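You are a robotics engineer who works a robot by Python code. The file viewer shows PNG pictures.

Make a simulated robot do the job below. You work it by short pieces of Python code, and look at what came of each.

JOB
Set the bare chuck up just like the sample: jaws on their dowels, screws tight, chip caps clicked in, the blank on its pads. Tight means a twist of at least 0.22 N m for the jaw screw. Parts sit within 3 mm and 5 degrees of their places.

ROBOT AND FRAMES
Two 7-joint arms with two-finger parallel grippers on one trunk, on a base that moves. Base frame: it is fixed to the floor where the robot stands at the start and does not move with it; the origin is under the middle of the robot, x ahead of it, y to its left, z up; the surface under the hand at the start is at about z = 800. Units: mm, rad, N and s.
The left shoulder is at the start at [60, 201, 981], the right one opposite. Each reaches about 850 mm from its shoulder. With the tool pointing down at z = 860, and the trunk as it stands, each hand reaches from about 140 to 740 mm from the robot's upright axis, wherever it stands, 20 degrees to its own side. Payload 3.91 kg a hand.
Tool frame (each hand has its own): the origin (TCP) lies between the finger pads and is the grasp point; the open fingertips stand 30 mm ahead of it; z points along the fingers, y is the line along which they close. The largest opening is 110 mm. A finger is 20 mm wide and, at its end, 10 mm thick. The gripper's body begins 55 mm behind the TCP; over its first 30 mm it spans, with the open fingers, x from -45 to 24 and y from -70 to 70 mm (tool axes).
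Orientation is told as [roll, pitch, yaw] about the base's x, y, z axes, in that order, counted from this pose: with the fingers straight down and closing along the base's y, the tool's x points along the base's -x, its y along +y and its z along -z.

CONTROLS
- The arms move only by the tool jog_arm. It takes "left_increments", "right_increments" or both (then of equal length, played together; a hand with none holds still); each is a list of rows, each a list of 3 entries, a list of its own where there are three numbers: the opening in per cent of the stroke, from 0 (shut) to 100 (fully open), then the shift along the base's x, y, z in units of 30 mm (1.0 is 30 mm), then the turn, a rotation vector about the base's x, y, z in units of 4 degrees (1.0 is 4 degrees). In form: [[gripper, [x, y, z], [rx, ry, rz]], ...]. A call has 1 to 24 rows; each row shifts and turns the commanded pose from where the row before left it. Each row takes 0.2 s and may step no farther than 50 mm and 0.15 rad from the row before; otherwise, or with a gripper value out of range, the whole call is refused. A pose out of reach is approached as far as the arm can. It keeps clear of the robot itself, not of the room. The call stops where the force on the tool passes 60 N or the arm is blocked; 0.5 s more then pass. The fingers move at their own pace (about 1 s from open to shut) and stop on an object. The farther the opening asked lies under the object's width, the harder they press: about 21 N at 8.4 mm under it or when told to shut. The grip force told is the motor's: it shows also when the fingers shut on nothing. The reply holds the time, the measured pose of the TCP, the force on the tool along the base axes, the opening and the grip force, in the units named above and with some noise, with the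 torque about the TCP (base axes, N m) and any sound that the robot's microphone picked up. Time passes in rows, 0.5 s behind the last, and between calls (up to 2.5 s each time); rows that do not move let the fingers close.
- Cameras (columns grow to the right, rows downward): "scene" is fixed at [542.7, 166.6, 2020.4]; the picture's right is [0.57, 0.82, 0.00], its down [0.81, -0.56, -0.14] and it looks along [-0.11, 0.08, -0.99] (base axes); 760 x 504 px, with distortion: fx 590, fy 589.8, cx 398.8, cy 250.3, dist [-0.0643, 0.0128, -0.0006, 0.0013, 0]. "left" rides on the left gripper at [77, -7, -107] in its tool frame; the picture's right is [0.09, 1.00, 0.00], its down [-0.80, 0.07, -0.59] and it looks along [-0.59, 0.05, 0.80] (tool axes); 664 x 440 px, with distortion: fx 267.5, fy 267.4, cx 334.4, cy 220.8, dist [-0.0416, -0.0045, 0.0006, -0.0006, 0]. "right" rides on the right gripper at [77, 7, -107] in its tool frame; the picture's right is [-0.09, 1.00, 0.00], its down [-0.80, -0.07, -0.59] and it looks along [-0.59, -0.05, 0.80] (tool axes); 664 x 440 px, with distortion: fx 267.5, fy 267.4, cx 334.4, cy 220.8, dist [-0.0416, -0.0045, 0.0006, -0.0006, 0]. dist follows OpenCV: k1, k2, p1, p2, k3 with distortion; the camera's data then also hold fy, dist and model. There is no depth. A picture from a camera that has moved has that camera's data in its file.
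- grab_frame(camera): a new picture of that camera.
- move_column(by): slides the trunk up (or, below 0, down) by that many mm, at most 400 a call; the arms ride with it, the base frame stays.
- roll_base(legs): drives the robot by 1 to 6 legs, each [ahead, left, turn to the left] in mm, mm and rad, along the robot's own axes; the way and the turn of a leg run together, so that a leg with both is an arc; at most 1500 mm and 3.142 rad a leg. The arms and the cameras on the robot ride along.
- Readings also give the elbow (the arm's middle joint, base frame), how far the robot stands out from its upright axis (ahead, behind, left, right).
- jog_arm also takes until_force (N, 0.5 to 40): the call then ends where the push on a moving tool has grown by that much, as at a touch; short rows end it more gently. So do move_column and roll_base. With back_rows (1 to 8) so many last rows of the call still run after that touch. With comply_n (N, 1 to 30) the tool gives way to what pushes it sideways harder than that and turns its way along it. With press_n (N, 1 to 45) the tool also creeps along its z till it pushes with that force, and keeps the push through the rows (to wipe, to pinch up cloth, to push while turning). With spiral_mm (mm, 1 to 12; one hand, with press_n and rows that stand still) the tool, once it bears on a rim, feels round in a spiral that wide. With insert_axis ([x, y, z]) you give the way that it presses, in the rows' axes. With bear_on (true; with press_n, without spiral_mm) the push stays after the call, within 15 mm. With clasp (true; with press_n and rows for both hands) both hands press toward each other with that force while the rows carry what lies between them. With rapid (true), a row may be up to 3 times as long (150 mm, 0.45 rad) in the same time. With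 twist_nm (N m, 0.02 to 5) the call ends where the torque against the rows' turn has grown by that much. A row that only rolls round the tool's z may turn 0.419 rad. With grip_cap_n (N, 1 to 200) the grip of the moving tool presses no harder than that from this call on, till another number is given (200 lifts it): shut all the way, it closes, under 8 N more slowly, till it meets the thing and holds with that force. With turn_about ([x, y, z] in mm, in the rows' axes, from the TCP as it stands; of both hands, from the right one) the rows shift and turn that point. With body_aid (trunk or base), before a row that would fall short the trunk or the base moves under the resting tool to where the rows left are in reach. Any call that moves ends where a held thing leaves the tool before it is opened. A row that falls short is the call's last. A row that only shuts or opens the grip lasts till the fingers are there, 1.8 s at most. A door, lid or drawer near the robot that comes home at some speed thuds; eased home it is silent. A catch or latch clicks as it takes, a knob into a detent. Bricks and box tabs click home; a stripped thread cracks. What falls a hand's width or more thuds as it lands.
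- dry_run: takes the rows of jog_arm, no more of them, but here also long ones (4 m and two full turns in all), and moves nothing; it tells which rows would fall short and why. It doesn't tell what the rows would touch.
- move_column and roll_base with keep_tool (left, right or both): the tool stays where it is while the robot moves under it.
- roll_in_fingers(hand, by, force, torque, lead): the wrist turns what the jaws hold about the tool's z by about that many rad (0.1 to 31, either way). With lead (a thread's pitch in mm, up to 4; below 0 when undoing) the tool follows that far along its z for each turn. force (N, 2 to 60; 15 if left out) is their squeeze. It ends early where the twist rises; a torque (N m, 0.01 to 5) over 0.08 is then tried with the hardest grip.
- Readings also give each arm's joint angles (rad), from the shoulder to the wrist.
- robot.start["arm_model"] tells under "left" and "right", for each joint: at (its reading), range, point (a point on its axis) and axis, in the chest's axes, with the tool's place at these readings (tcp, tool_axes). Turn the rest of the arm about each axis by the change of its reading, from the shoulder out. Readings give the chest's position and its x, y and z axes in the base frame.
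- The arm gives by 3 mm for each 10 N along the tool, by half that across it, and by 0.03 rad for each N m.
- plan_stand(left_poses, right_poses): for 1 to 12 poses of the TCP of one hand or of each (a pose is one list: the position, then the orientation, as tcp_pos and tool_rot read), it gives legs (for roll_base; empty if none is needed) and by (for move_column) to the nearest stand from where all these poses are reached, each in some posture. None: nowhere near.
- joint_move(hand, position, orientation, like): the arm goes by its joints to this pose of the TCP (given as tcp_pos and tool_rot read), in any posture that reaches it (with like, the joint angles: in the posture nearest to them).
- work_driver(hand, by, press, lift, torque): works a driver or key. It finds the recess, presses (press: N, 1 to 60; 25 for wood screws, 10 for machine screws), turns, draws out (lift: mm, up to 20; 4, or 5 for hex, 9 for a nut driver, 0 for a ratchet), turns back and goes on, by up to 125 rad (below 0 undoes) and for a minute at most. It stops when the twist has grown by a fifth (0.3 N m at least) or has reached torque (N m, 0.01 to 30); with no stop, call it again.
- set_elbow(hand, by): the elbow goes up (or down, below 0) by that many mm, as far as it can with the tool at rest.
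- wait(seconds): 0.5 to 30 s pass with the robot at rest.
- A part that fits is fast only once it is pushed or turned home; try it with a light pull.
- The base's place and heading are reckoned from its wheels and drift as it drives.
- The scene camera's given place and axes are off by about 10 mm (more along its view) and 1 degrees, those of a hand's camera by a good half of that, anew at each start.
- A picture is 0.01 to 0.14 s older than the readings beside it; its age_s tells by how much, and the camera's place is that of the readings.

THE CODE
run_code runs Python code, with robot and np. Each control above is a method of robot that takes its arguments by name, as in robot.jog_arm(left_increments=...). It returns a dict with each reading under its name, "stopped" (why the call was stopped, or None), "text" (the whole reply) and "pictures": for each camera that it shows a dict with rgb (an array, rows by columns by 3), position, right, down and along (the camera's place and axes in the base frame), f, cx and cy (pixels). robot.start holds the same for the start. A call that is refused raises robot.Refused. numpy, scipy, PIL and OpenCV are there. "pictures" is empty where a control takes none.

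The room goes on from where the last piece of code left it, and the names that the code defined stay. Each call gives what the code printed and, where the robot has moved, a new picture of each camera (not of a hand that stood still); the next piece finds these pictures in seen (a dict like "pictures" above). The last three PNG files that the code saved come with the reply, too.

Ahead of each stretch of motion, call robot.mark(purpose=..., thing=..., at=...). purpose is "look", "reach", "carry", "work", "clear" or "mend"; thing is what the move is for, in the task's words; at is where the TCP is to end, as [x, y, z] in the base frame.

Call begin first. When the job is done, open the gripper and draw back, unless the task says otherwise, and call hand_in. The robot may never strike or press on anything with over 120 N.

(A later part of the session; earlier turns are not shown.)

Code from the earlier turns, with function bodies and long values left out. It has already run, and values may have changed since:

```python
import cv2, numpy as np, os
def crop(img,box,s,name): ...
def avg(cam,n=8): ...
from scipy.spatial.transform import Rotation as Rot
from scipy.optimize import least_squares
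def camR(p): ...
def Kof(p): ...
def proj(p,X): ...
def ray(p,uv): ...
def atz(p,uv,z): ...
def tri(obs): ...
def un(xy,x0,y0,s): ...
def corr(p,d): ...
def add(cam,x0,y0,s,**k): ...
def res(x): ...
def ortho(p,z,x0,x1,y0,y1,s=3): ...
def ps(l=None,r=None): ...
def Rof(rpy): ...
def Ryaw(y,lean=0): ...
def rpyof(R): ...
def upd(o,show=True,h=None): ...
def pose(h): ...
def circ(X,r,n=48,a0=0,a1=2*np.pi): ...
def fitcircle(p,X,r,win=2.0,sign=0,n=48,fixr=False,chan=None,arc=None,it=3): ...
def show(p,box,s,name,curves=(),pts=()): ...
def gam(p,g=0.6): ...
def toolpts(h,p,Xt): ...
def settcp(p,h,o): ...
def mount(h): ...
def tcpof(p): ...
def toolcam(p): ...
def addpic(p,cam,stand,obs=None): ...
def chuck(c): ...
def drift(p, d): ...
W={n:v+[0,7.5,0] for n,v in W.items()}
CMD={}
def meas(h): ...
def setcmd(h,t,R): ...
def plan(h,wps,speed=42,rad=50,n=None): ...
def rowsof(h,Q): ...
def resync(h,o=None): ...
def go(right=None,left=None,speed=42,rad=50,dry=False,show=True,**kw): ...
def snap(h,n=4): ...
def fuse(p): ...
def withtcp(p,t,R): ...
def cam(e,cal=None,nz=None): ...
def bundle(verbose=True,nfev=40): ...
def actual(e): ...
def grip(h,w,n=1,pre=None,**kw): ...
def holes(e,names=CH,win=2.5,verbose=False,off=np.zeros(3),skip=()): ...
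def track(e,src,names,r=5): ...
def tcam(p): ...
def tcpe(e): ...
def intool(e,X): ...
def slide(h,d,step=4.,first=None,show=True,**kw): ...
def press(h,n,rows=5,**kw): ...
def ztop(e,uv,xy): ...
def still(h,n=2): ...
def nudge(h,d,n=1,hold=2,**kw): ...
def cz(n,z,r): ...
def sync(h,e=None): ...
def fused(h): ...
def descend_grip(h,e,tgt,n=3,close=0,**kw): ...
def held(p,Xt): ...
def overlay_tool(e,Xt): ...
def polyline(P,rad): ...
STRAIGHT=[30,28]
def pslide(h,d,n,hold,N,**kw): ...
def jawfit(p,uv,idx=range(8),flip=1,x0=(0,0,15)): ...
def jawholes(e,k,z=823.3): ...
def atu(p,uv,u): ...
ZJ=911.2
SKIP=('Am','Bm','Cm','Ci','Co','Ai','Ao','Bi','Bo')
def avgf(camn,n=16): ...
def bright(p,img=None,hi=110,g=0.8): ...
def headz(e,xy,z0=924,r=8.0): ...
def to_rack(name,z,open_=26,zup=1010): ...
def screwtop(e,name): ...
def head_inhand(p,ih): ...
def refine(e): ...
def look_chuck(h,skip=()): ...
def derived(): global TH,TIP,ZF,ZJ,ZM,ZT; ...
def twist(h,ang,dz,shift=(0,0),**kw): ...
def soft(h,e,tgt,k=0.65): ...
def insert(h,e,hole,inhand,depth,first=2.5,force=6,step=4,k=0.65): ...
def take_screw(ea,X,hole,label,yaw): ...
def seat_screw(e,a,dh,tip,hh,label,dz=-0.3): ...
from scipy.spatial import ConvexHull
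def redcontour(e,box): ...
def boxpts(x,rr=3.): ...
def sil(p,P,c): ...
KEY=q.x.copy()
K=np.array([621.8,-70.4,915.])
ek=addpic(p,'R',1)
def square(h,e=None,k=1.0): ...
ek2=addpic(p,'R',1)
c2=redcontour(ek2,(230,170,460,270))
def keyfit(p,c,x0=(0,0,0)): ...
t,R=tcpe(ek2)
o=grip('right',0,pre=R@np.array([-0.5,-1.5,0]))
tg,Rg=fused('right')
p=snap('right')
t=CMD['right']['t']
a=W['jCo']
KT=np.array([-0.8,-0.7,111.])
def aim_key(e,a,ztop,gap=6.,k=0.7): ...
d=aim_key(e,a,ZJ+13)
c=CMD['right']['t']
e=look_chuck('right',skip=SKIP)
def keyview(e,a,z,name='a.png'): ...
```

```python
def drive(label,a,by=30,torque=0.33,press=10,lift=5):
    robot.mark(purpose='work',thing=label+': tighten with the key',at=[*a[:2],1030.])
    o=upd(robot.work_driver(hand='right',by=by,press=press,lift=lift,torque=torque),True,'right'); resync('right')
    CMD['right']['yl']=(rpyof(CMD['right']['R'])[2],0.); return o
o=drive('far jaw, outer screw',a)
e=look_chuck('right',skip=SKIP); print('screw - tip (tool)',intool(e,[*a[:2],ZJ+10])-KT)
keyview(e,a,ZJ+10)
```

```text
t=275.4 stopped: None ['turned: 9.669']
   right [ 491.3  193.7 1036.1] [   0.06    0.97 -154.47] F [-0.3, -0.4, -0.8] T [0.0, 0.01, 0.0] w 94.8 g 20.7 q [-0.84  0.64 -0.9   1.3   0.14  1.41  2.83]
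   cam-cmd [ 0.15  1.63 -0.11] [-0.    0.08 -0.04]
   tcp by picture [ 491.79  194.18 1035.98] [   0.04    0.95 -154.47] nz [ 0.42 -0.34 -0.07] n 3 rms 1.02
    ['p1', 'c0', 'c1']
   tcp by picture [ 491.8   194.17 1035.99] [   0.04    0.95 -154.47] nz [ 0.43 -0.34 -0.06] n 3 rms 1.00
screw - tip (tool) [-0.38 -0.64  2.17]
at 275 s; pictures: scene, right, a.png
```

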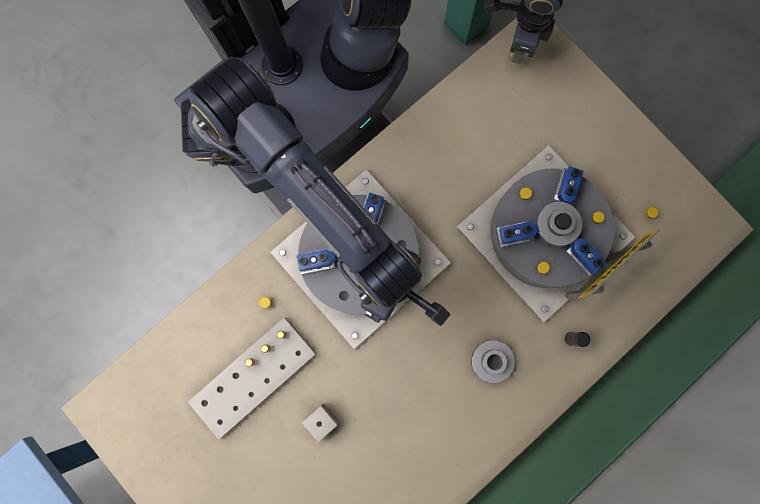

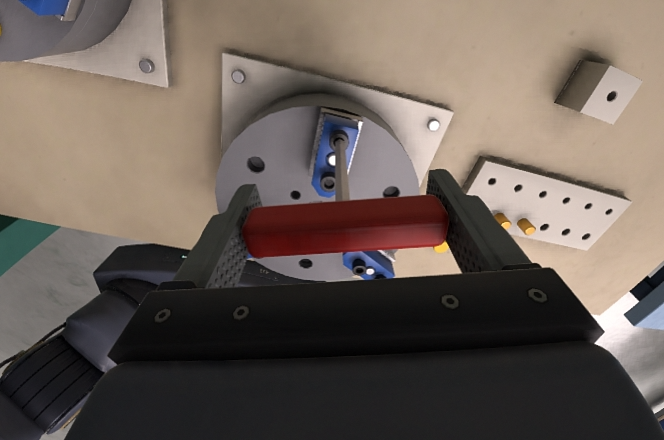

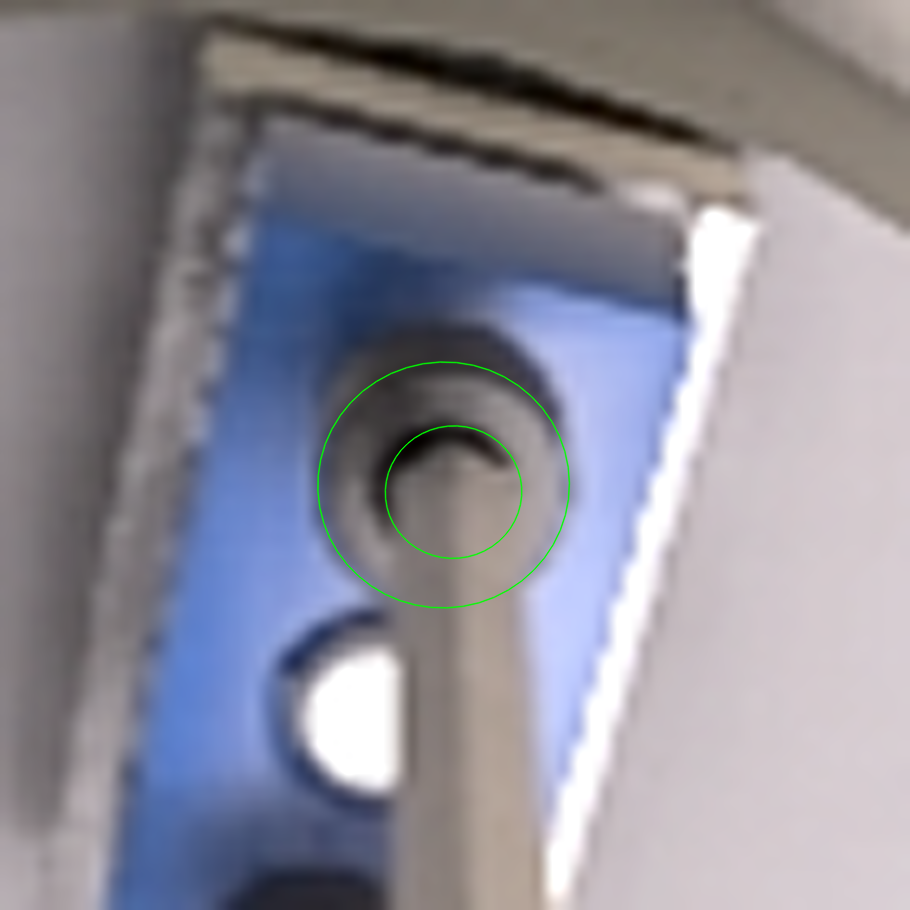

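```python
KT=np.array([-1.0,-0.7,110.])
def key_to(a,ztop,yaw,e,lift=None,gap=6.):
    """bring the key's tip over a screw, upright, at this yaw"""
    sync('right',e); c=CMD['right']['t']; want=np.array([a[0],a[1],ztop+gap])-Ryaw(yaw)@KT
    if lift is None: w=[(c[0],c[1],max(c[2]+4,want[2]+3)),(want[0],want[1],want[2]+3,yaw),tuple(want)]
    else: w=[(c[0],c[1],c[2]+lift),(want[0],want[1],max(c[2]+lift,want[2]+22),yaw),tuple(want)]
    STRAIGHT[:]=[10,14]; go(right=w,rad=25,speed=36); STRAIGHT[:]=[30,28]
    e=look_chuck('right',skip=SKIP); print('screw - tip (tool)',intool(e,[*a[:2],ztop])-KT); keyview(e,a,ztop); return e
robot.mark(purpose='work',thing='far jaw, outer screw: set the key again',at=[*a[:2],1039.])
e=key_to(a,ZJ+10.5,np.radians(25.5),e)
```

```text
t=281.2 stopped: None ["right joints allow a turn about the tool's z of: [3.84, -3.142]"]
   right [ 493.1  198.8 1041.4] [ 0.11  0.   25.32] F [0.2, -0.4, -1.0] T [-0.01, -0.02, -0.02] w 94.8 g 21.1 q [-0.44  0.53 -0.2   1.26 -0.24  1.46 -0.03]
   meas-cmd [2.43 3.   2.09] [ 0.1   0.05 -0.18]
   cam-cmd [1.88 2.27 0.01] [ 0.03  0.15 -0.29]
   tcp by picture [ 493.28  198.52 1039.61] [ 0.09  0.05 25.26] nz [ 0.45  0.09 -0.76] n 2 rms 0.37
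    ['p1', 'c1']
   tcp by picture [ 493.27  198.52 1039.6 ] [ 0.09  0.05 25.26] nz [ 0.44  0.09 -0.76] n 2 rms 0.36
screw - tip (tool) [ 3.4  -1.54  6.29]
at 281 s; pictures: scene, right, a.png
```

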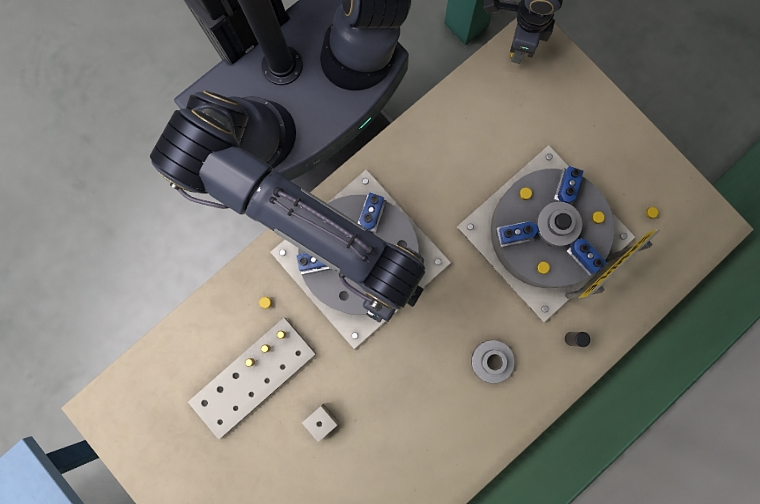

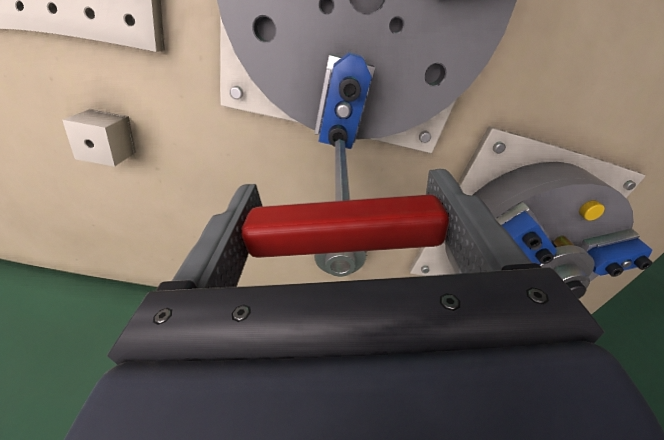

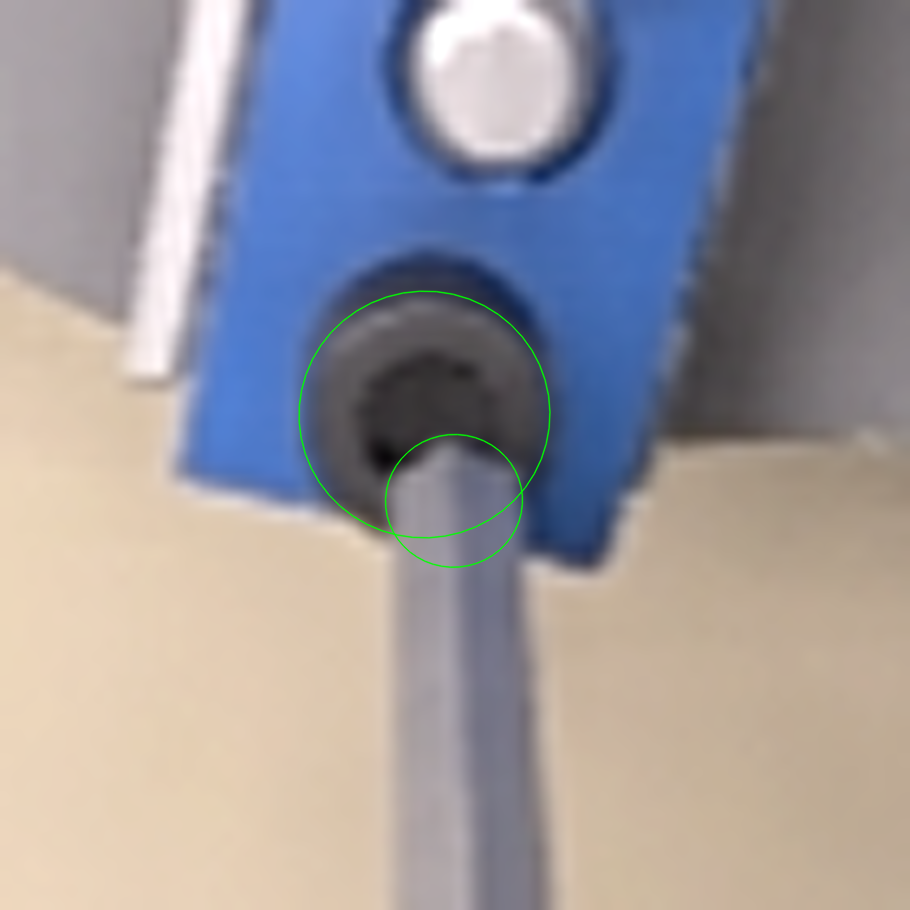

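```python
def trim(e,a,ztop,k=0.8,tol=1.3,gap=6.):
    v=intool(e,[*a[:2],ztop])-KT
    for i in range(2):
        if np.hypot(v[0],v[1])<tol and 3.5<v[2]<9.5: break
        t,R=tcpe(e); d=R@np.array([v[0]*k,v[1]*k,(v[2]-gap)*.7 if abs(v[2]-gap)>1.5 else 0]); nudge('right',d,1,hold=1)
        e=look_chuck('right',skip=SKIP); v=intool(e,[*a[:2],ztop])-KT; print('screw - tip (tool)',v); tol=1.7
    keyview(e,a,ztop,'b.png'); return e,np.hypot(v[0],v[1])<1.9
e,ok=trim(e,a,ZJ+10.5)
if ok:
    o=drive('far jaw, outer screw',a); print(o['text'][-400:])
    e=look_chuck('right',skip=SKIP); print('screw - tip (tool)',intool(e,[*a[:2],ZJ+10])-KT); keyview(e,a,ZJ+10)
```

```text
t=281.9 stopped: None ["right joints allow a turn about the tool's z of: [3.84, -3.142]"]
   right [ 490.6  196.  1038.5] [ 0.11  0.06 25.21] F [-0.1, -0.7, -0.8] T [0.02, 0.02, 0.01] w 94.8 g 21.4 q [-0.44  0.52 -0.2   1.28 -0.24  1.45 -0.02]
   cam-cmd [0.39 2.39 0.06] [ 0.19 -0.07 -0.4 ]
   tcp by picture [ 490.22  196.1  1038.95] [ 0.13 -0.05 25.19] nz [0.36 0.15 0.01] n 3 rms 0.28
    ['p1', 'c1']
   tcp by picture [ 490.21  196.11 1038.95] [ 0.13 -0.05 25.19] nz [0.35 0.15 0.01] n 3 rms 0.30
screw - tip (tool) [-0.19 -0.72  5.63]
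t=321.3 stopped: the twist has grown ['turned: 0.07', 'stopped: the twist has grown']
   right [ 493.3  196.8 1027.2] [ -0.46   0.74 -49.16] F [-1.0, 0.2, -0.8] T [0.03, 0.04, 0.0] w 94.8 g 21.3 q [-0.56  0.56 -0.41  1.28 -0.12  1.42  1.19]
joint angles: [-0.562, 0.557, -0.415, 1.283, -0.119, 1.422, 1.189]
right_elbow: [203.1, 94.5, 1282.9]
trunk travel left (down, up): [-426.0, 164.0]
robot x, y, heading: [-32.7, 279.9, 0.107]
stands out: [572.0, 287.0, 468.0, 296.0]
chest position: [-29.2, 281.8, 981.4]
chest axes: [[0.994, 0.1095, -0.0015], [-0.1095, 0.994, -0.0006], [0.0014, 0.0008, 1.0]]
turned: 0.07
stopped: the twist has grown
   cam-cmd [-1.22 -0.23  2.19] [ 0.   -0.04 -0.09]
   tcp by picture [ 493.06  197.54 1029.05] [ -0.44   0.74 -49.2 ] nz [0.37 0.85 0.76] n 3 rms 0.22
    ['p2', 'c0', 'c2']
   tcp by picture [ 493.06  197.54 1029.04] [ -0.44   0.75 -49.2 ] nz [0.37 0.85 0.74] n 3 rms 0.21
screw - tip (tool) [-1.07 -0.64 -3.78]
at 321 s; pictures: scene, right, b.png, a.png
```

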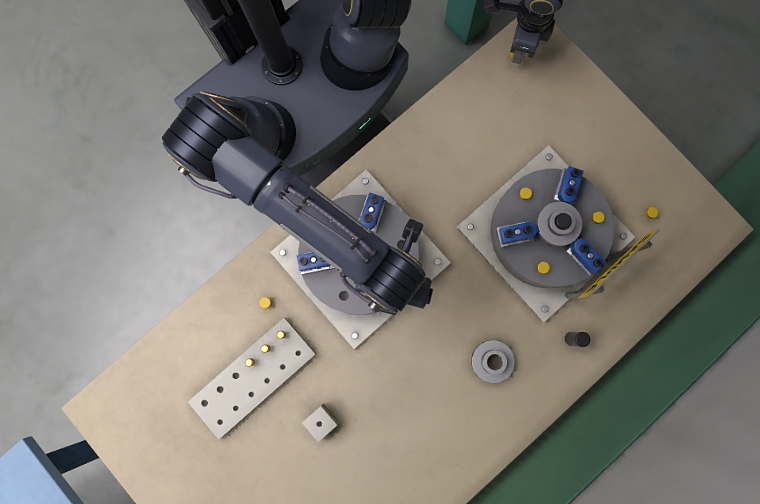

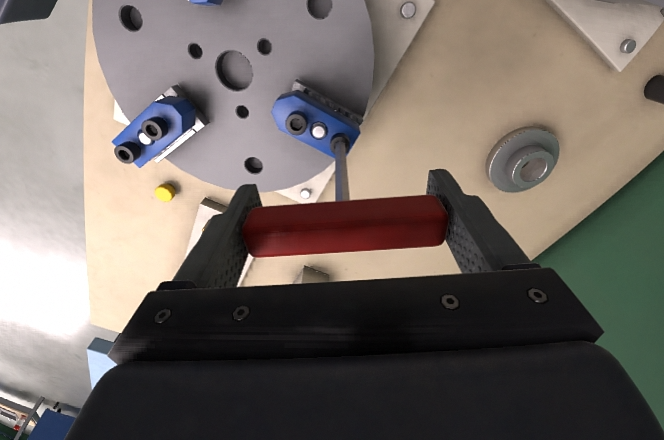

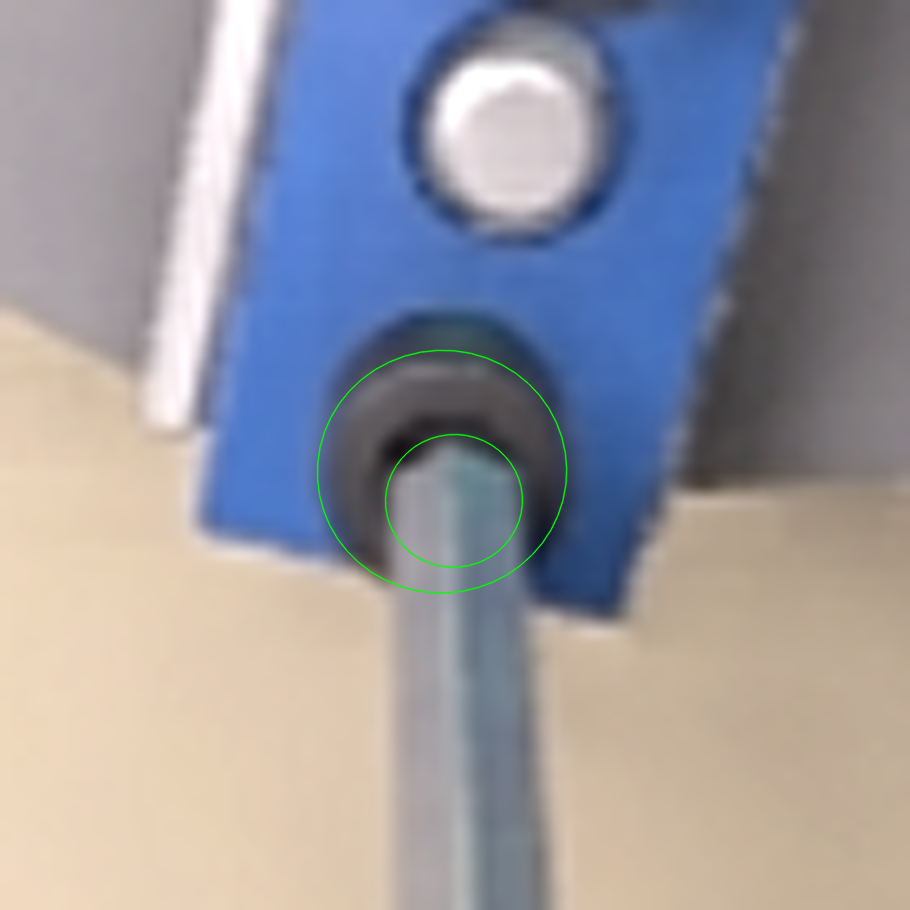

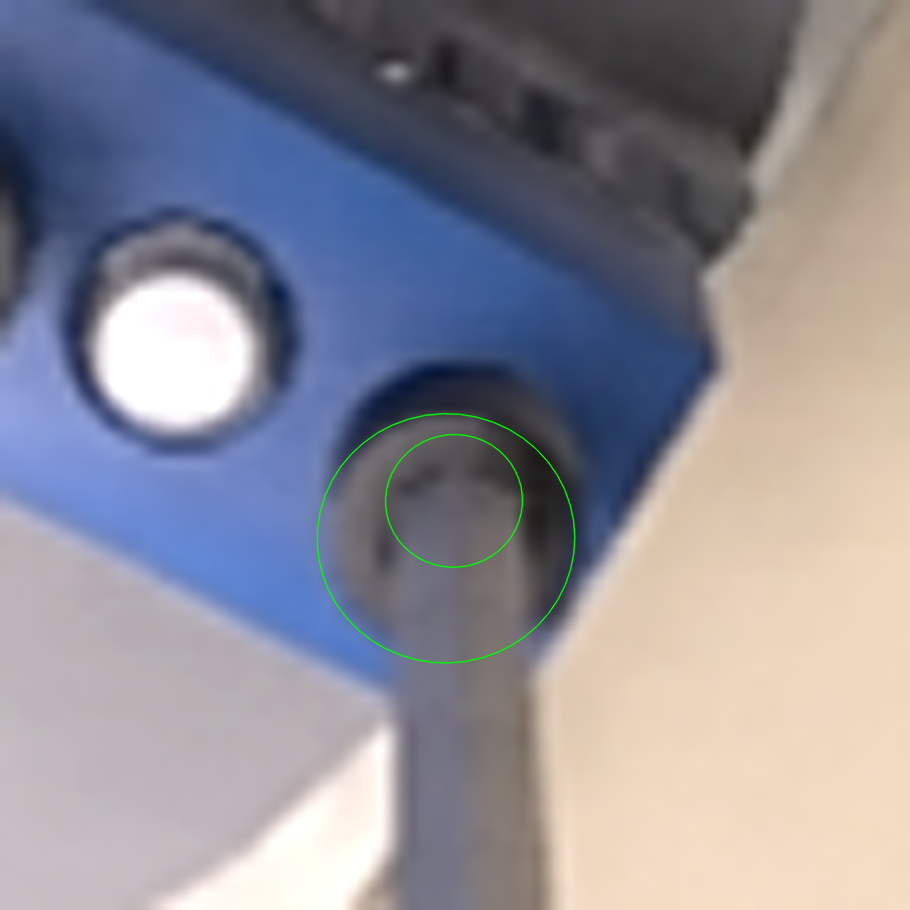

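```python
def tighten(deg=1.0,n=16,tq=0.26,dz=-1.5):
    h='right'; g=CMD[h]['g']; R=fused(h)[1]; ax=R[:,2]
    rows=[[g,[0,0,dz/30],[0,0,0]]]+[[g,[0,0,0],(ax*deg/4).tolist()] for i in range(n)]+still(h,2)
    y0_=rpyof(R)[2]; o=upd(robot.jog_arm(right_increments=rows,twist_nm=tq,turn_about=(R@KT).tolist()),True,h); resync(h)
    CMD[h]['yl']=(rpyof(CMD[h]['R'])[2],0.); print('   turned',np.degrees(y0_-CMD[h]['yl'][0])); return o
o=tighten()
o=upd(robot.wait(seconds=0.5),True,'right')
```

```text
t=323.0 stopped: stopped in row 7 (right hand): the torque grew by the amount asked; the commanded pose is now the measured one ["right joints allow a turn about the tool's z of: [2.443, -4.538]", 'stopped in row 7 (right hand): the torque grew by the amount asked; the commanded pose is now the measured one']
   right [ 492.8  196.8 1027.2] [ -0.17   0.69 -52.83] F [-1.9, 0.3, -1.0] T [0.0, 0.04, 0.1] w 94.8 g 20.7 q [-0.57  0.56 -0.43  1.29 -0.11  1.41  1.25]
   turned 3.6207221225147017
t=323.5 stopped: None []
   right [ 492.8  196.8 1027.2] [ -0.17   0.69 -52.83] F [-1.0, -0.1, -0.9] T [0.0, 0.06, 0.11] w 94.8 g 20.8 q [-0.57  0.56 -0.43  1.29 -0.11  1.41  1.25]
at 323 s; pictures: scene, right
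```

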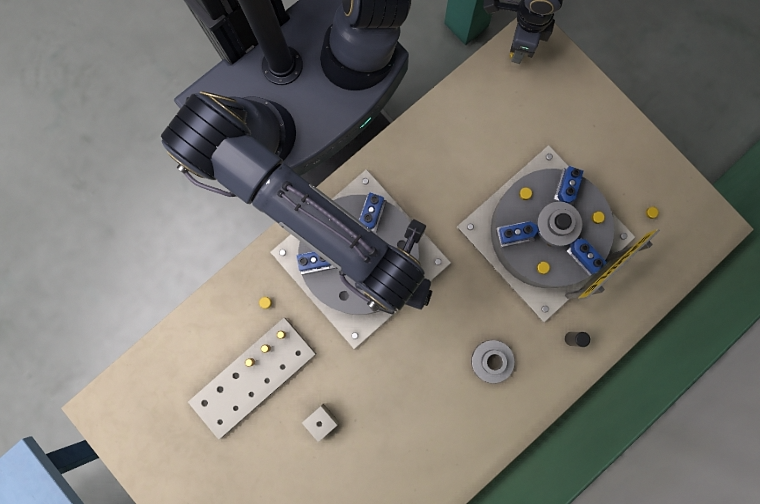

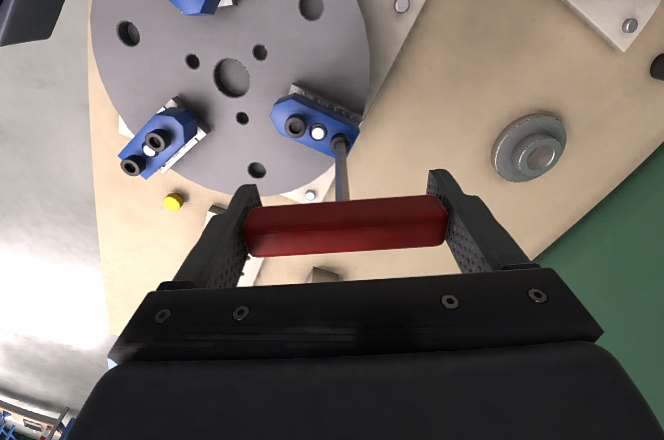

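```python
def key_next(name,ztop,label,yaw=np.radians(25),unwind=1.2):
    h='right'; a=W[name]; t,R=fused(h); CMD[h]['t']=t; CMD[h]['R']=R; y_=rpyof(R)[2]; CMD[h]['yl']=(y_,0.)
    robot.mark(purpose='carry',thing='T-key to the '+label,at=[*a[:2],ztop+116])
    want=np.array([a[0],a[1],ztop+6])-Ryaw(yaw)@KT-BIAS(y_)
    zt=max(t[2]+26,want[2]+20)
    Q=plan(h,[(t[0],t[1],zt,y_+np.radians(unwind)),(want[0],want[1],zt,yaw),tuple(want)],36,12)
    # keep the present slant while the tip is in the socket
    STRAIGHT[:]=[14,12]; go(right=[(t[0],t[1],zt,y_+np.radians(unwind)),(want[0],want[1],zt,yaw),tuple(want)],rad=12,speed=30); STRAIGHT[:]=[30,28]
    e=look_chuck(h,skip=SKIP); print('screw - tip (tool)',intool(e,[*a[:2],ztop])-KT); keyview(e,a,ztop); return e,a
BIAS=lambda y: np.array([1.5,1.5,0])*min(1,abs(y-0.4)/3.1)
o=upd(robot.jog_arm(right_increments=[[0,[0,0,0],[0,0,1.2/4]],[0,[0,0,3/30],[0,0,0]],[0,[0,0,5/30],[0,0,0]]]),True,'right')
e,a=key_next('jCi',ZJ+12.6,'far jaw, inner screw',unwind=0)
```

```text
t=324.5 stopped: None ["right joints allow a turn about the tool's z of: [2.443, -4.538]"]
   right [ 493.9  196.9 1037.1] [ -0.23   0.57 -51.85] F [0.4, 0.5, -1.1] T [0.0, 0.02, 0.0] w 94.8 g 20.7 q [-0.57  0.55 -0.43  1.26 -0.12  1.44  1.23]
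t=327.5 stopped: None ["right joints allow a turn about the tool's z of: [4.014, -3.142]"]
   right [ 450.1  190.1 1039.8] [ 0.06  0.   25.27] F [-0.6, -0.8, -0.8] T [0.01, -0.01, 0.02] w 94.8 g 21.2 q [-0.46  0.4  -0.17  1.44 -0.27  1.42  0.03]
   meas-cmd [-2.36 -0.39 -1.61] [0.05 0.02 0.27]
   cam-cmd [-3.18 -0.   -0.73] [-0.12  0.05  0.13]
   tcp by picture [ 450.66  190.49 1040.43] [-0.02  0.04 25.24] nz [0.96 0.2  0.18] n 4 rms 0.36
    ['p1', 'p2', 'c1', 'c2']
   tcp by picture [ 450.65  190.49 1040.45] [-0.02  0.04 25.24] nz [0.96 0.2  0.21] n 4 rms 0.36
screw - tip (tool) [-2.55 -0.44  5.03]
at 327 s; pictures: scene, right, a.png
```

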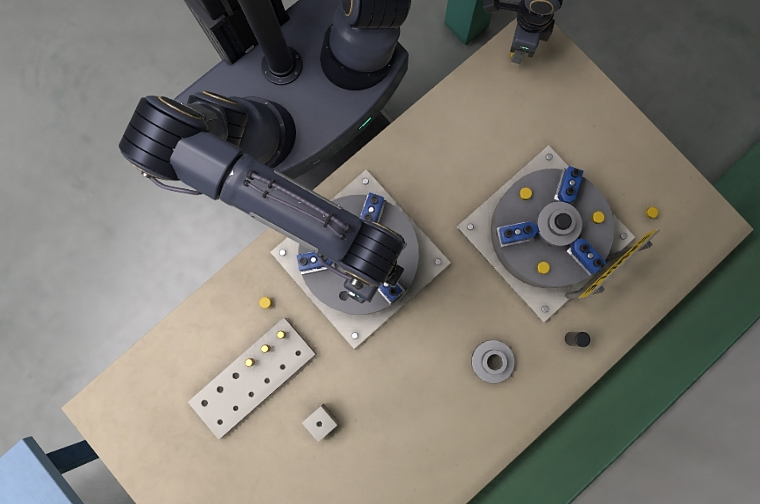

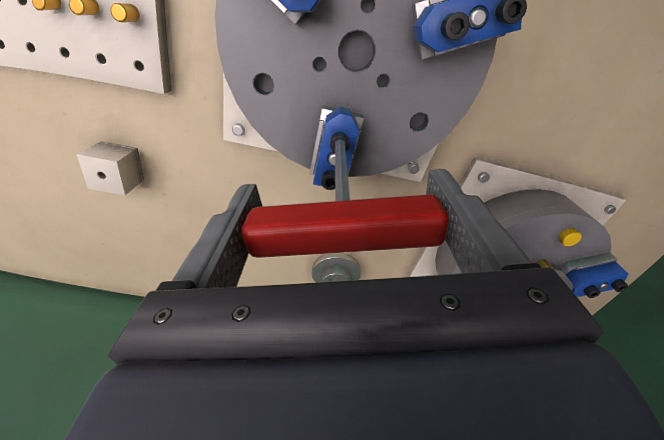

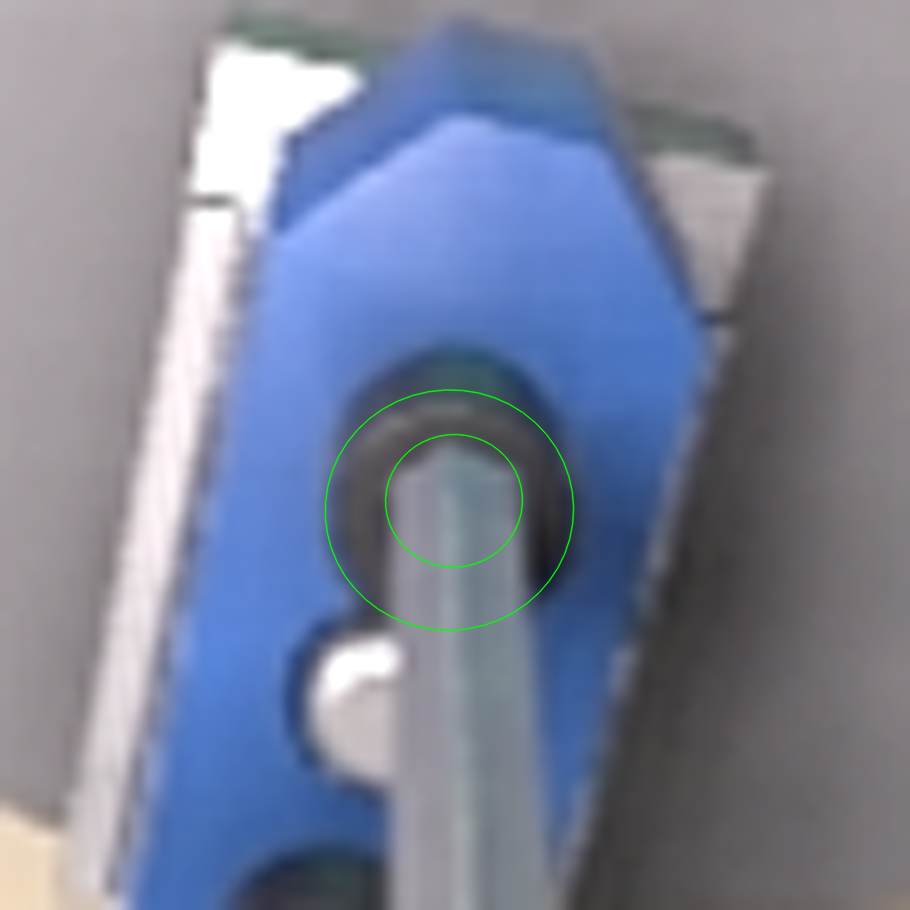

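```python
e,ok=trim(e,a,ZJ+12.6,k=0.7)
if ok:
    o=drive('far jaw, inner screw',a)
    e=look_chuck('right',skip=SKIP); print('screw - tip (tool)',intool(e,[*a[:2],ZJ+10])-KT); keyview(e,a,ZJ+10)
```

```text
t=328.0 stopped: None ["right joints allow a turn about the tool's z of: [4.014, -3.142]"]
   right [ 452.3  191.2 1040.2] [ 0.06  0.29 25.21] F [-0.2, 0.0, -2.0] T [0.0, -0.01, 0.01] w 94.8 g 20.9 q [-0.46  0.41 -0.17  1.44 -0.27  1.42  0.03]
   cam-cmd [-2.15  0.86 -3.13] [-0.06  0.15  0.24]
   tcp by picture [ 452.46  191.63 1040.13] [ 0.03  0.22 25.23] nz [0.28 0.11 0.88] n 5 rms 0.42
    ['ctr', 'p1', 'p2', 'c1', 'c2']
   tcp by picture [ 452.45  191.63 1040.13] [ 0.03  0.22 25.23] nz [0.28 0.11 0.89] n 5 rms 0.41
screw - tip (tool) [-0.8  -0.8   4.71]
t=388.5 stopped: the twist has grown ['turned: 15.691', 'stopped: the twist has grown']
   right [ 455.4  191.3 1029.9] [ -0.34   1.49 -55.92] F [-0.7, 1.4, 0.0] T [0.08, 0.04, -0.07] w 94.8 g 20.9 q [-0.71  0.47 -0.57  1.44 -0.07  1.37  1.29]
   cam-cmd [-0.27  0.92 -1.15] [-0.05 -0.2  -0.01]
   tcp by picture [ 455.61  191.61 1028.8 ] [ -0.26   1.4  -55.9 ] nz [ 0.34 -0.15 -0.53] n 4 rms 0.51
    ['p0', 'p2', 'c1', 'c2']
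   tcp by picture [ 455.61  191.61 1028.81] [ -0.26   1.4  -55.9 ] nz [ 0.34 -0.15 -0.51] n 4 rms 0.50
screw - tip (tool) [-1.44 -0.29 -4.02]
at 389 s; pictures: scene, right, b.png, a.png
```

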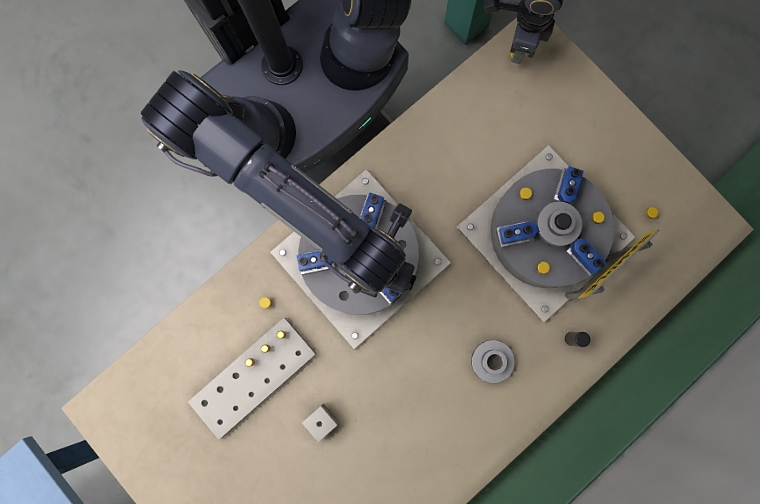

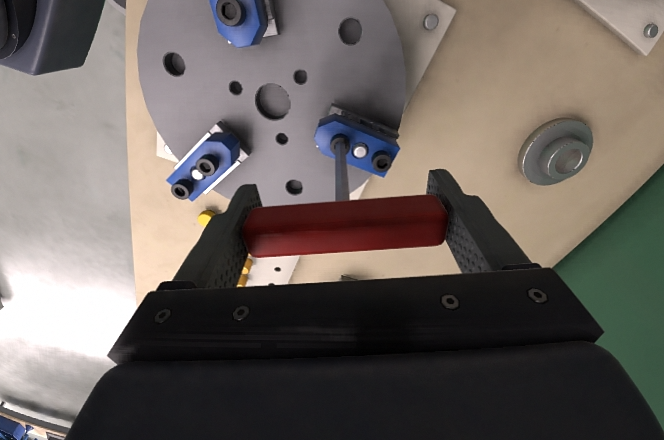

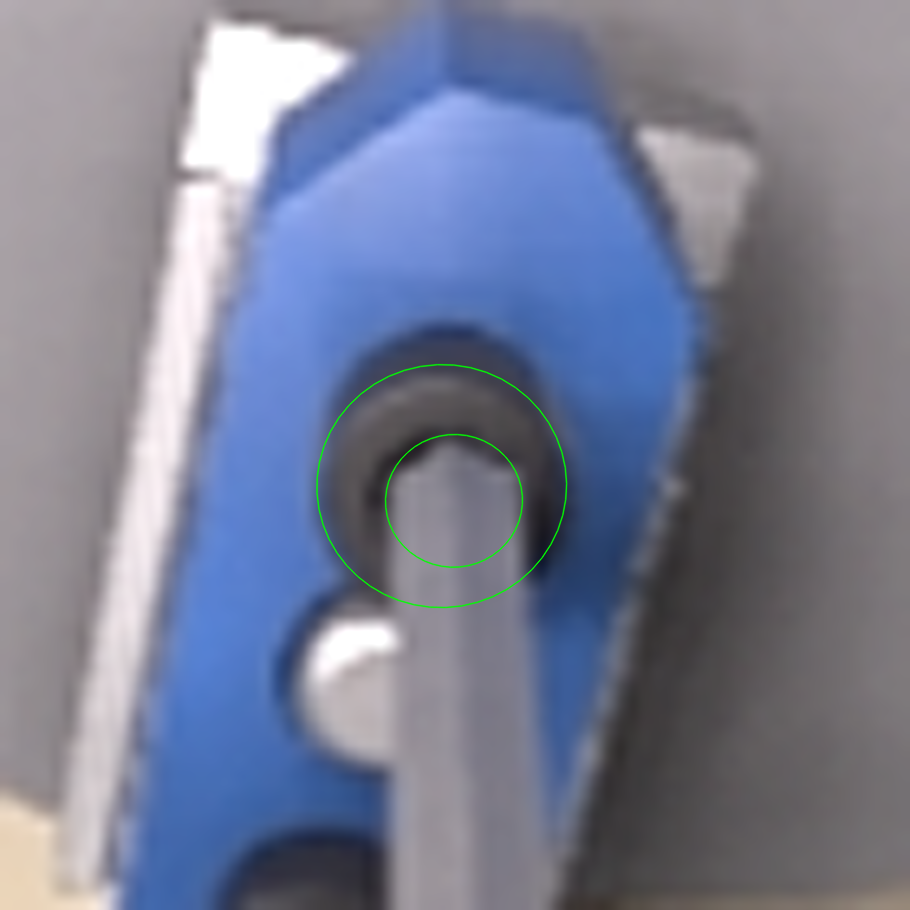

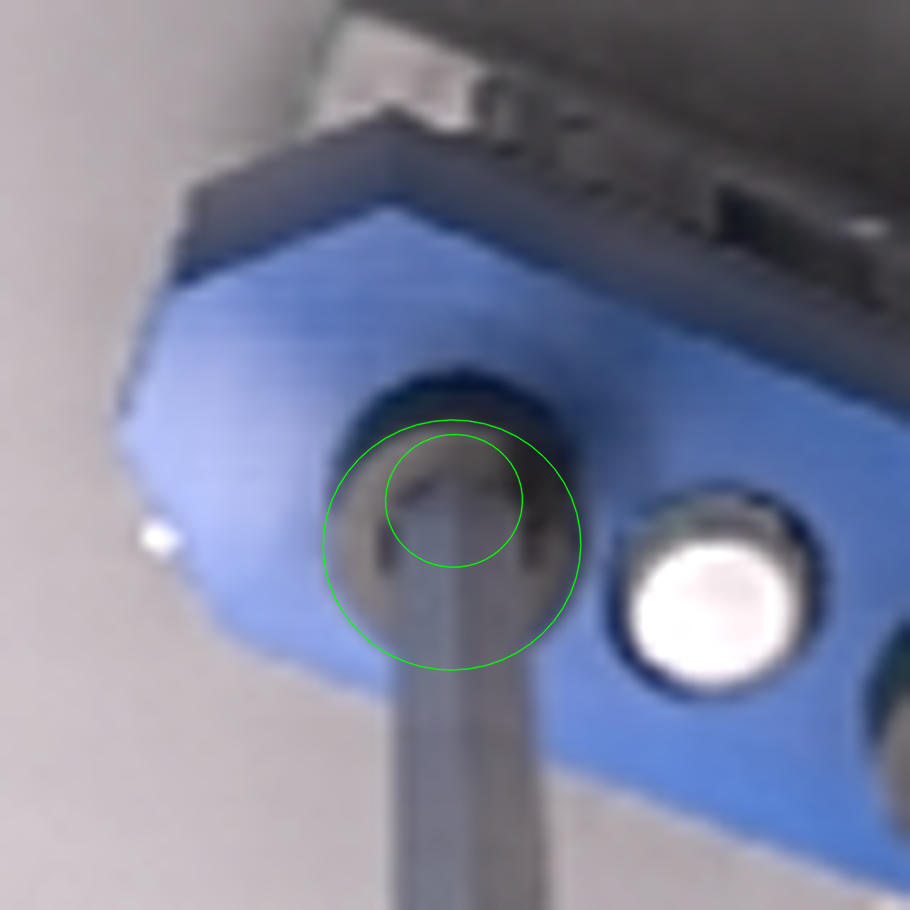

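```python
def key_out():
    h='right'; R=fused(h)[1]; up=-R[:,2]
    return upd(robot.jog_arm(right_increments=[[0,[0,0,0],(up*1.2/4).tolist()],[0,(up*3/30).tolist(),[0,0,0]],[0,(up*5/30).tolist(),[0,0,0]]]),True,h)
o=tighten(tq=0.3,deg=1.2,dz=-0.8)
assert o['stopped'] and 'torque' in o['stopped']
key_out()
BIAS=lambda y: np.zeros(3)
e,a=key_next('jAi',ZJ+13,'near jaw, inner screw',unwind=0)
e,ok=trim(e,a,ZJ+13,k=0.7)
if ok:
    o=drive('near jaw, inner screw',a)
    e=look_chuck('right',skip=SKIP); print('screw - tip (tool)',intool(e,[*a[:2],ZJ+10])-KT); keyview(e,a,ZJ+10)
```

```text
t=391.4 stopped: stopped in row 13 (right hand): the torque grew by the amount asked; the commanded pose is now the measured one ["right joints allow a turn about the tool's z of: [2.443, -4.887]", 'stopped in row 13 (right hand): the torque grew by the amount asked; the commanded pose is now the measured one']
   right [ 455.8  191.6 1029.6] [ -0.63   1.03 -66.75] F [-0.5, 0.9, -1.3] T [0.03, 0.0, 0.13] w 94.8 g 20.7 q [-0.74  0.48 -0.61  1.44 -0.06  1.37  1.47]
   turned 10.827427843050945
t=392.5 stopped: None ["right joints allow a turn about the tool's z of: [2.443, -4.712]"]
   right [ 456.7  190.5 1036.6] [ -0.52   0.97 -65.89] F [0.6, 0.2, 0.1] T [-0.01, -0.01, -0.01] w 94.8 g 20.5 q [-0.74  0.48 -0.61  1.42 -0.07  1.4   1.45]
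t=395.7 stopped: None ["right joints allow a turn about the tool's z of: [2.967, -2.967]"]
   right [ 360.4  123.  1041.5] [ 0.29  0.4  25.15] F [-0.4, -0.4, -1.3] T [-0.03, 0.0, 0.0] w 94.8 g 20.3 q [-0.65  0.08 -0.39  1.79 -0.31  1.39  0.01]
   meas-cmd [-1.53  0.88 -0.31] [0.09 0.48 0.15]
   cam-cmd [-3.12  0.65 -1.39] [0.09 0.41 0.13]
   tcp by picture [ 360.44  123.39 1040.98] [ 0.27  0.36 25.11] nz [0.83 0.5  0.02] n 6 rms 0.69
    ['ctr', 'p0', 'p1', 'p2', 'c0', 'c2']
   tcp by picture [ 360.44  123.39 1040.97] [ 0.27  0.36 25.1 ] nz [0.84 0.5  0.01] n 6 rms 0.68
screw - tip (tool) [-1.53 -2.33  5.14]
t=396.3 stopped: None ["right joints allow a turn about the tool's z of: [2.967, -2.967]"]
   right [ 364.2  121.  1039.7] [ 0.29  0.4  25.15] F [0.2, 0.5, -0.6] T [-0.02, 0.02, 0.01] w 94.8 g 21.2 q [-0.65  0.09 -0.39  1.78 -0.3   1.38 -0.  ]
   cam-cmd [-0.34  0.91 -1.95] [0.15 0.33 0.15]
   tcp by picture [ 363.85  122.17 1040.07] [ 0.29  0.33 25.06] nz [0.13 0.66 0.29] n 6 rms 0.81
    ['ctr', 'p0', 'p1', 'p2', 'c0', 'c2']
   tcp by picture [ 363.86  122.17 1040.06] [ 0.29  0.33 25.06] nz [0.13 0.66 0.28] n 6 rms 0.81
screw - tip (tool) [1.12 0.19 4.25]
t=452.4 stopped: None ['turned: 7.348']
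   right [ 364.   121.  1036.2] [  -0.23   -0.17 -117.23] F [0.1, 0.3, -1.3] T [0.02, 0.01, -0.01] w 94.8 g 21.2 q [-0.52  0.09 -0.26  1.79 -0.32  1.37  2.5 ]
   cam-cmd [-1.03  2.56  0.87] [-0.14  0.07 -0.13]
   tcp by picture [ 364.26  122.63 1036.79] [  -0.22   -0.24 -117.28] nz [0.77 0.35 0.16] n 3 rms 0.41
    ['p2', 'c2']
   tcp by picture [ 364.26  122.63 1036.78] [  -0.22   -0.24 -117.28] nz [0.78 0.35 0.15] n 3 rms 0.42
screw - tip (tool) [0.31 0.46 3.98]
at 452 s; pictures: scene, right, b.png, a.png
```

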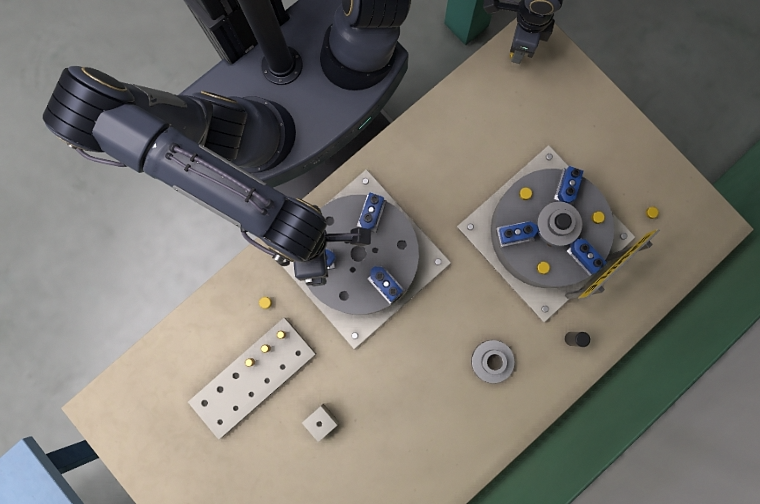

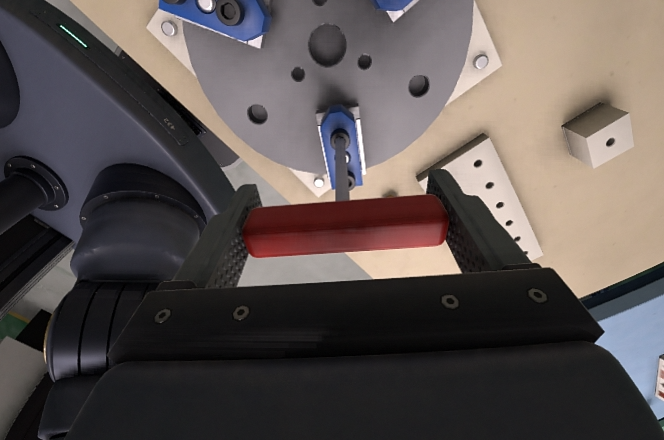

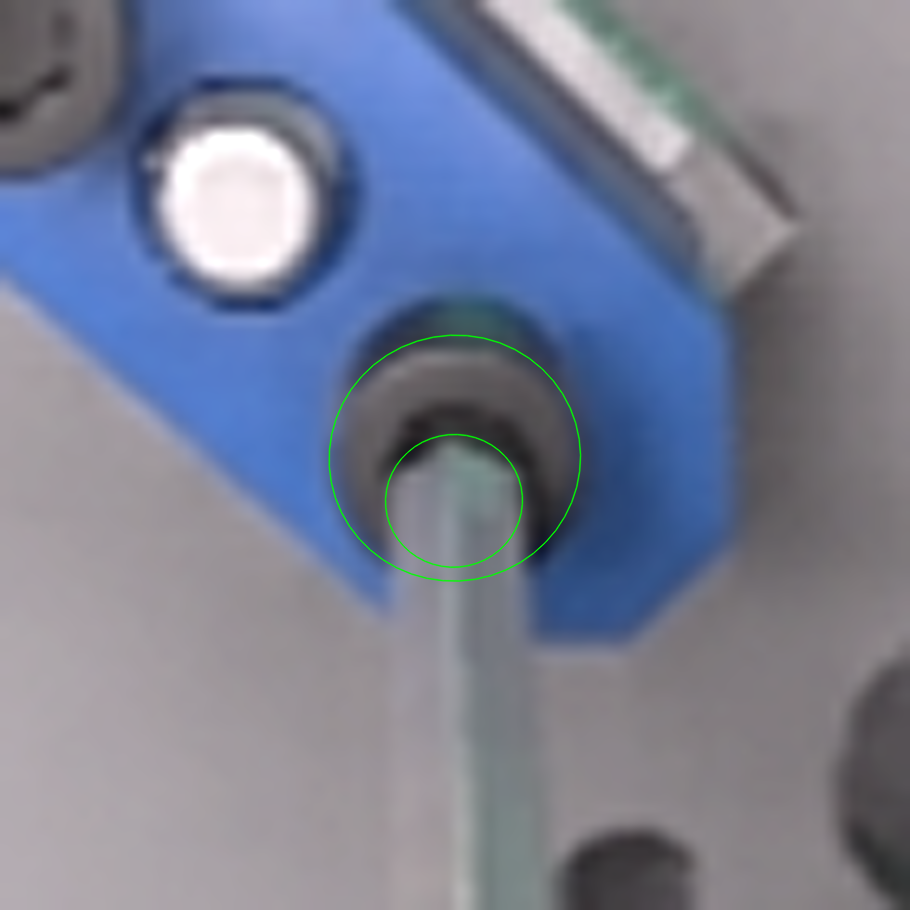

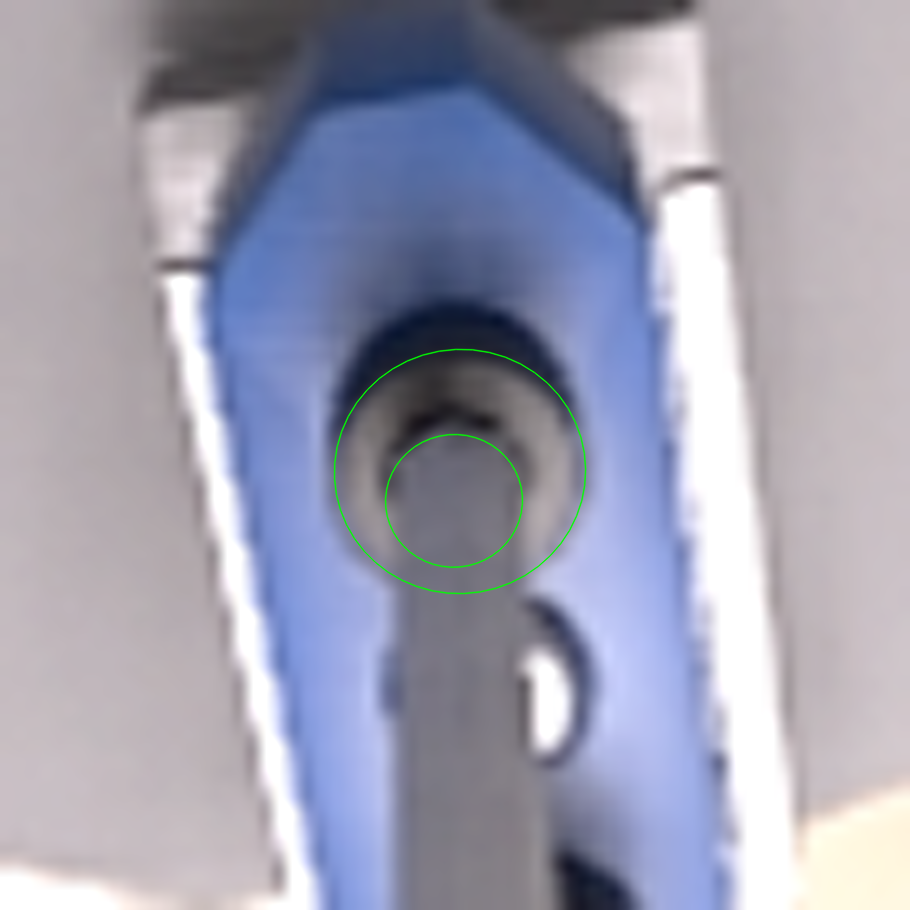

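```python
nudge('right',[0,0,2.5],1,hold=0)
o=drive('near jaw, inner screw',a)
e=look_chuck('right',skip=SKIP); print('screw - tip (tool)',intool(e,[*a[:2],ZJ+10])-KT); keyview(e,a,ZJ+10)
```

```text
t=453.0 stopped: None ["right joints allow a turn about the tool's z of: [0.524, -5.411]"]
   right [ 364.7  122.  1038.7] [  -0.23   -0.17 -117.23] F [0.3, 0.3, -0.5] T [-0.02, 0.01, 0.0] w 94.8 g 20.6 q [-0.52  0.09 -0.26  1.78 -0.32  1.38  2.5 ]
t=493.2 stopped: the twist has grown ['turned: 4.869', 'stopped: the twist has grown']
   right [ 365.4  121.3 1029. ] [ 0.34  1.26 16.39] F [-2.3, -1.3, -0.8] T [-0.1, 0.17, -0.02] w 94.8 g 21.1 q [-0.31  0.1  -0.04  1.8  -0.33  1.37  0.18]
   cam-cmd [-2.29  1.59 -1.34] [-0.04 -0.14 -0.11]
   tcp by picture [ 364.5   122.41 1028.43] [ 0.31  1.2  16.33] nz [0.25 0.32 0.1 ] n 6 rms 0.58
    ['ctr', 'p0', 'p1', 'p2', 'c0', 'c2']
   tcp by picture [ 364.51  122.41 1028.43] [ 0.31  1.2  16.33] nz [0.25 0.32 0.1 ] n 6 rms 0.59
screw - tip (tool) [ 0.25  0.04 -4.38]
at 493 s; pictures: scene, right, a.png
```

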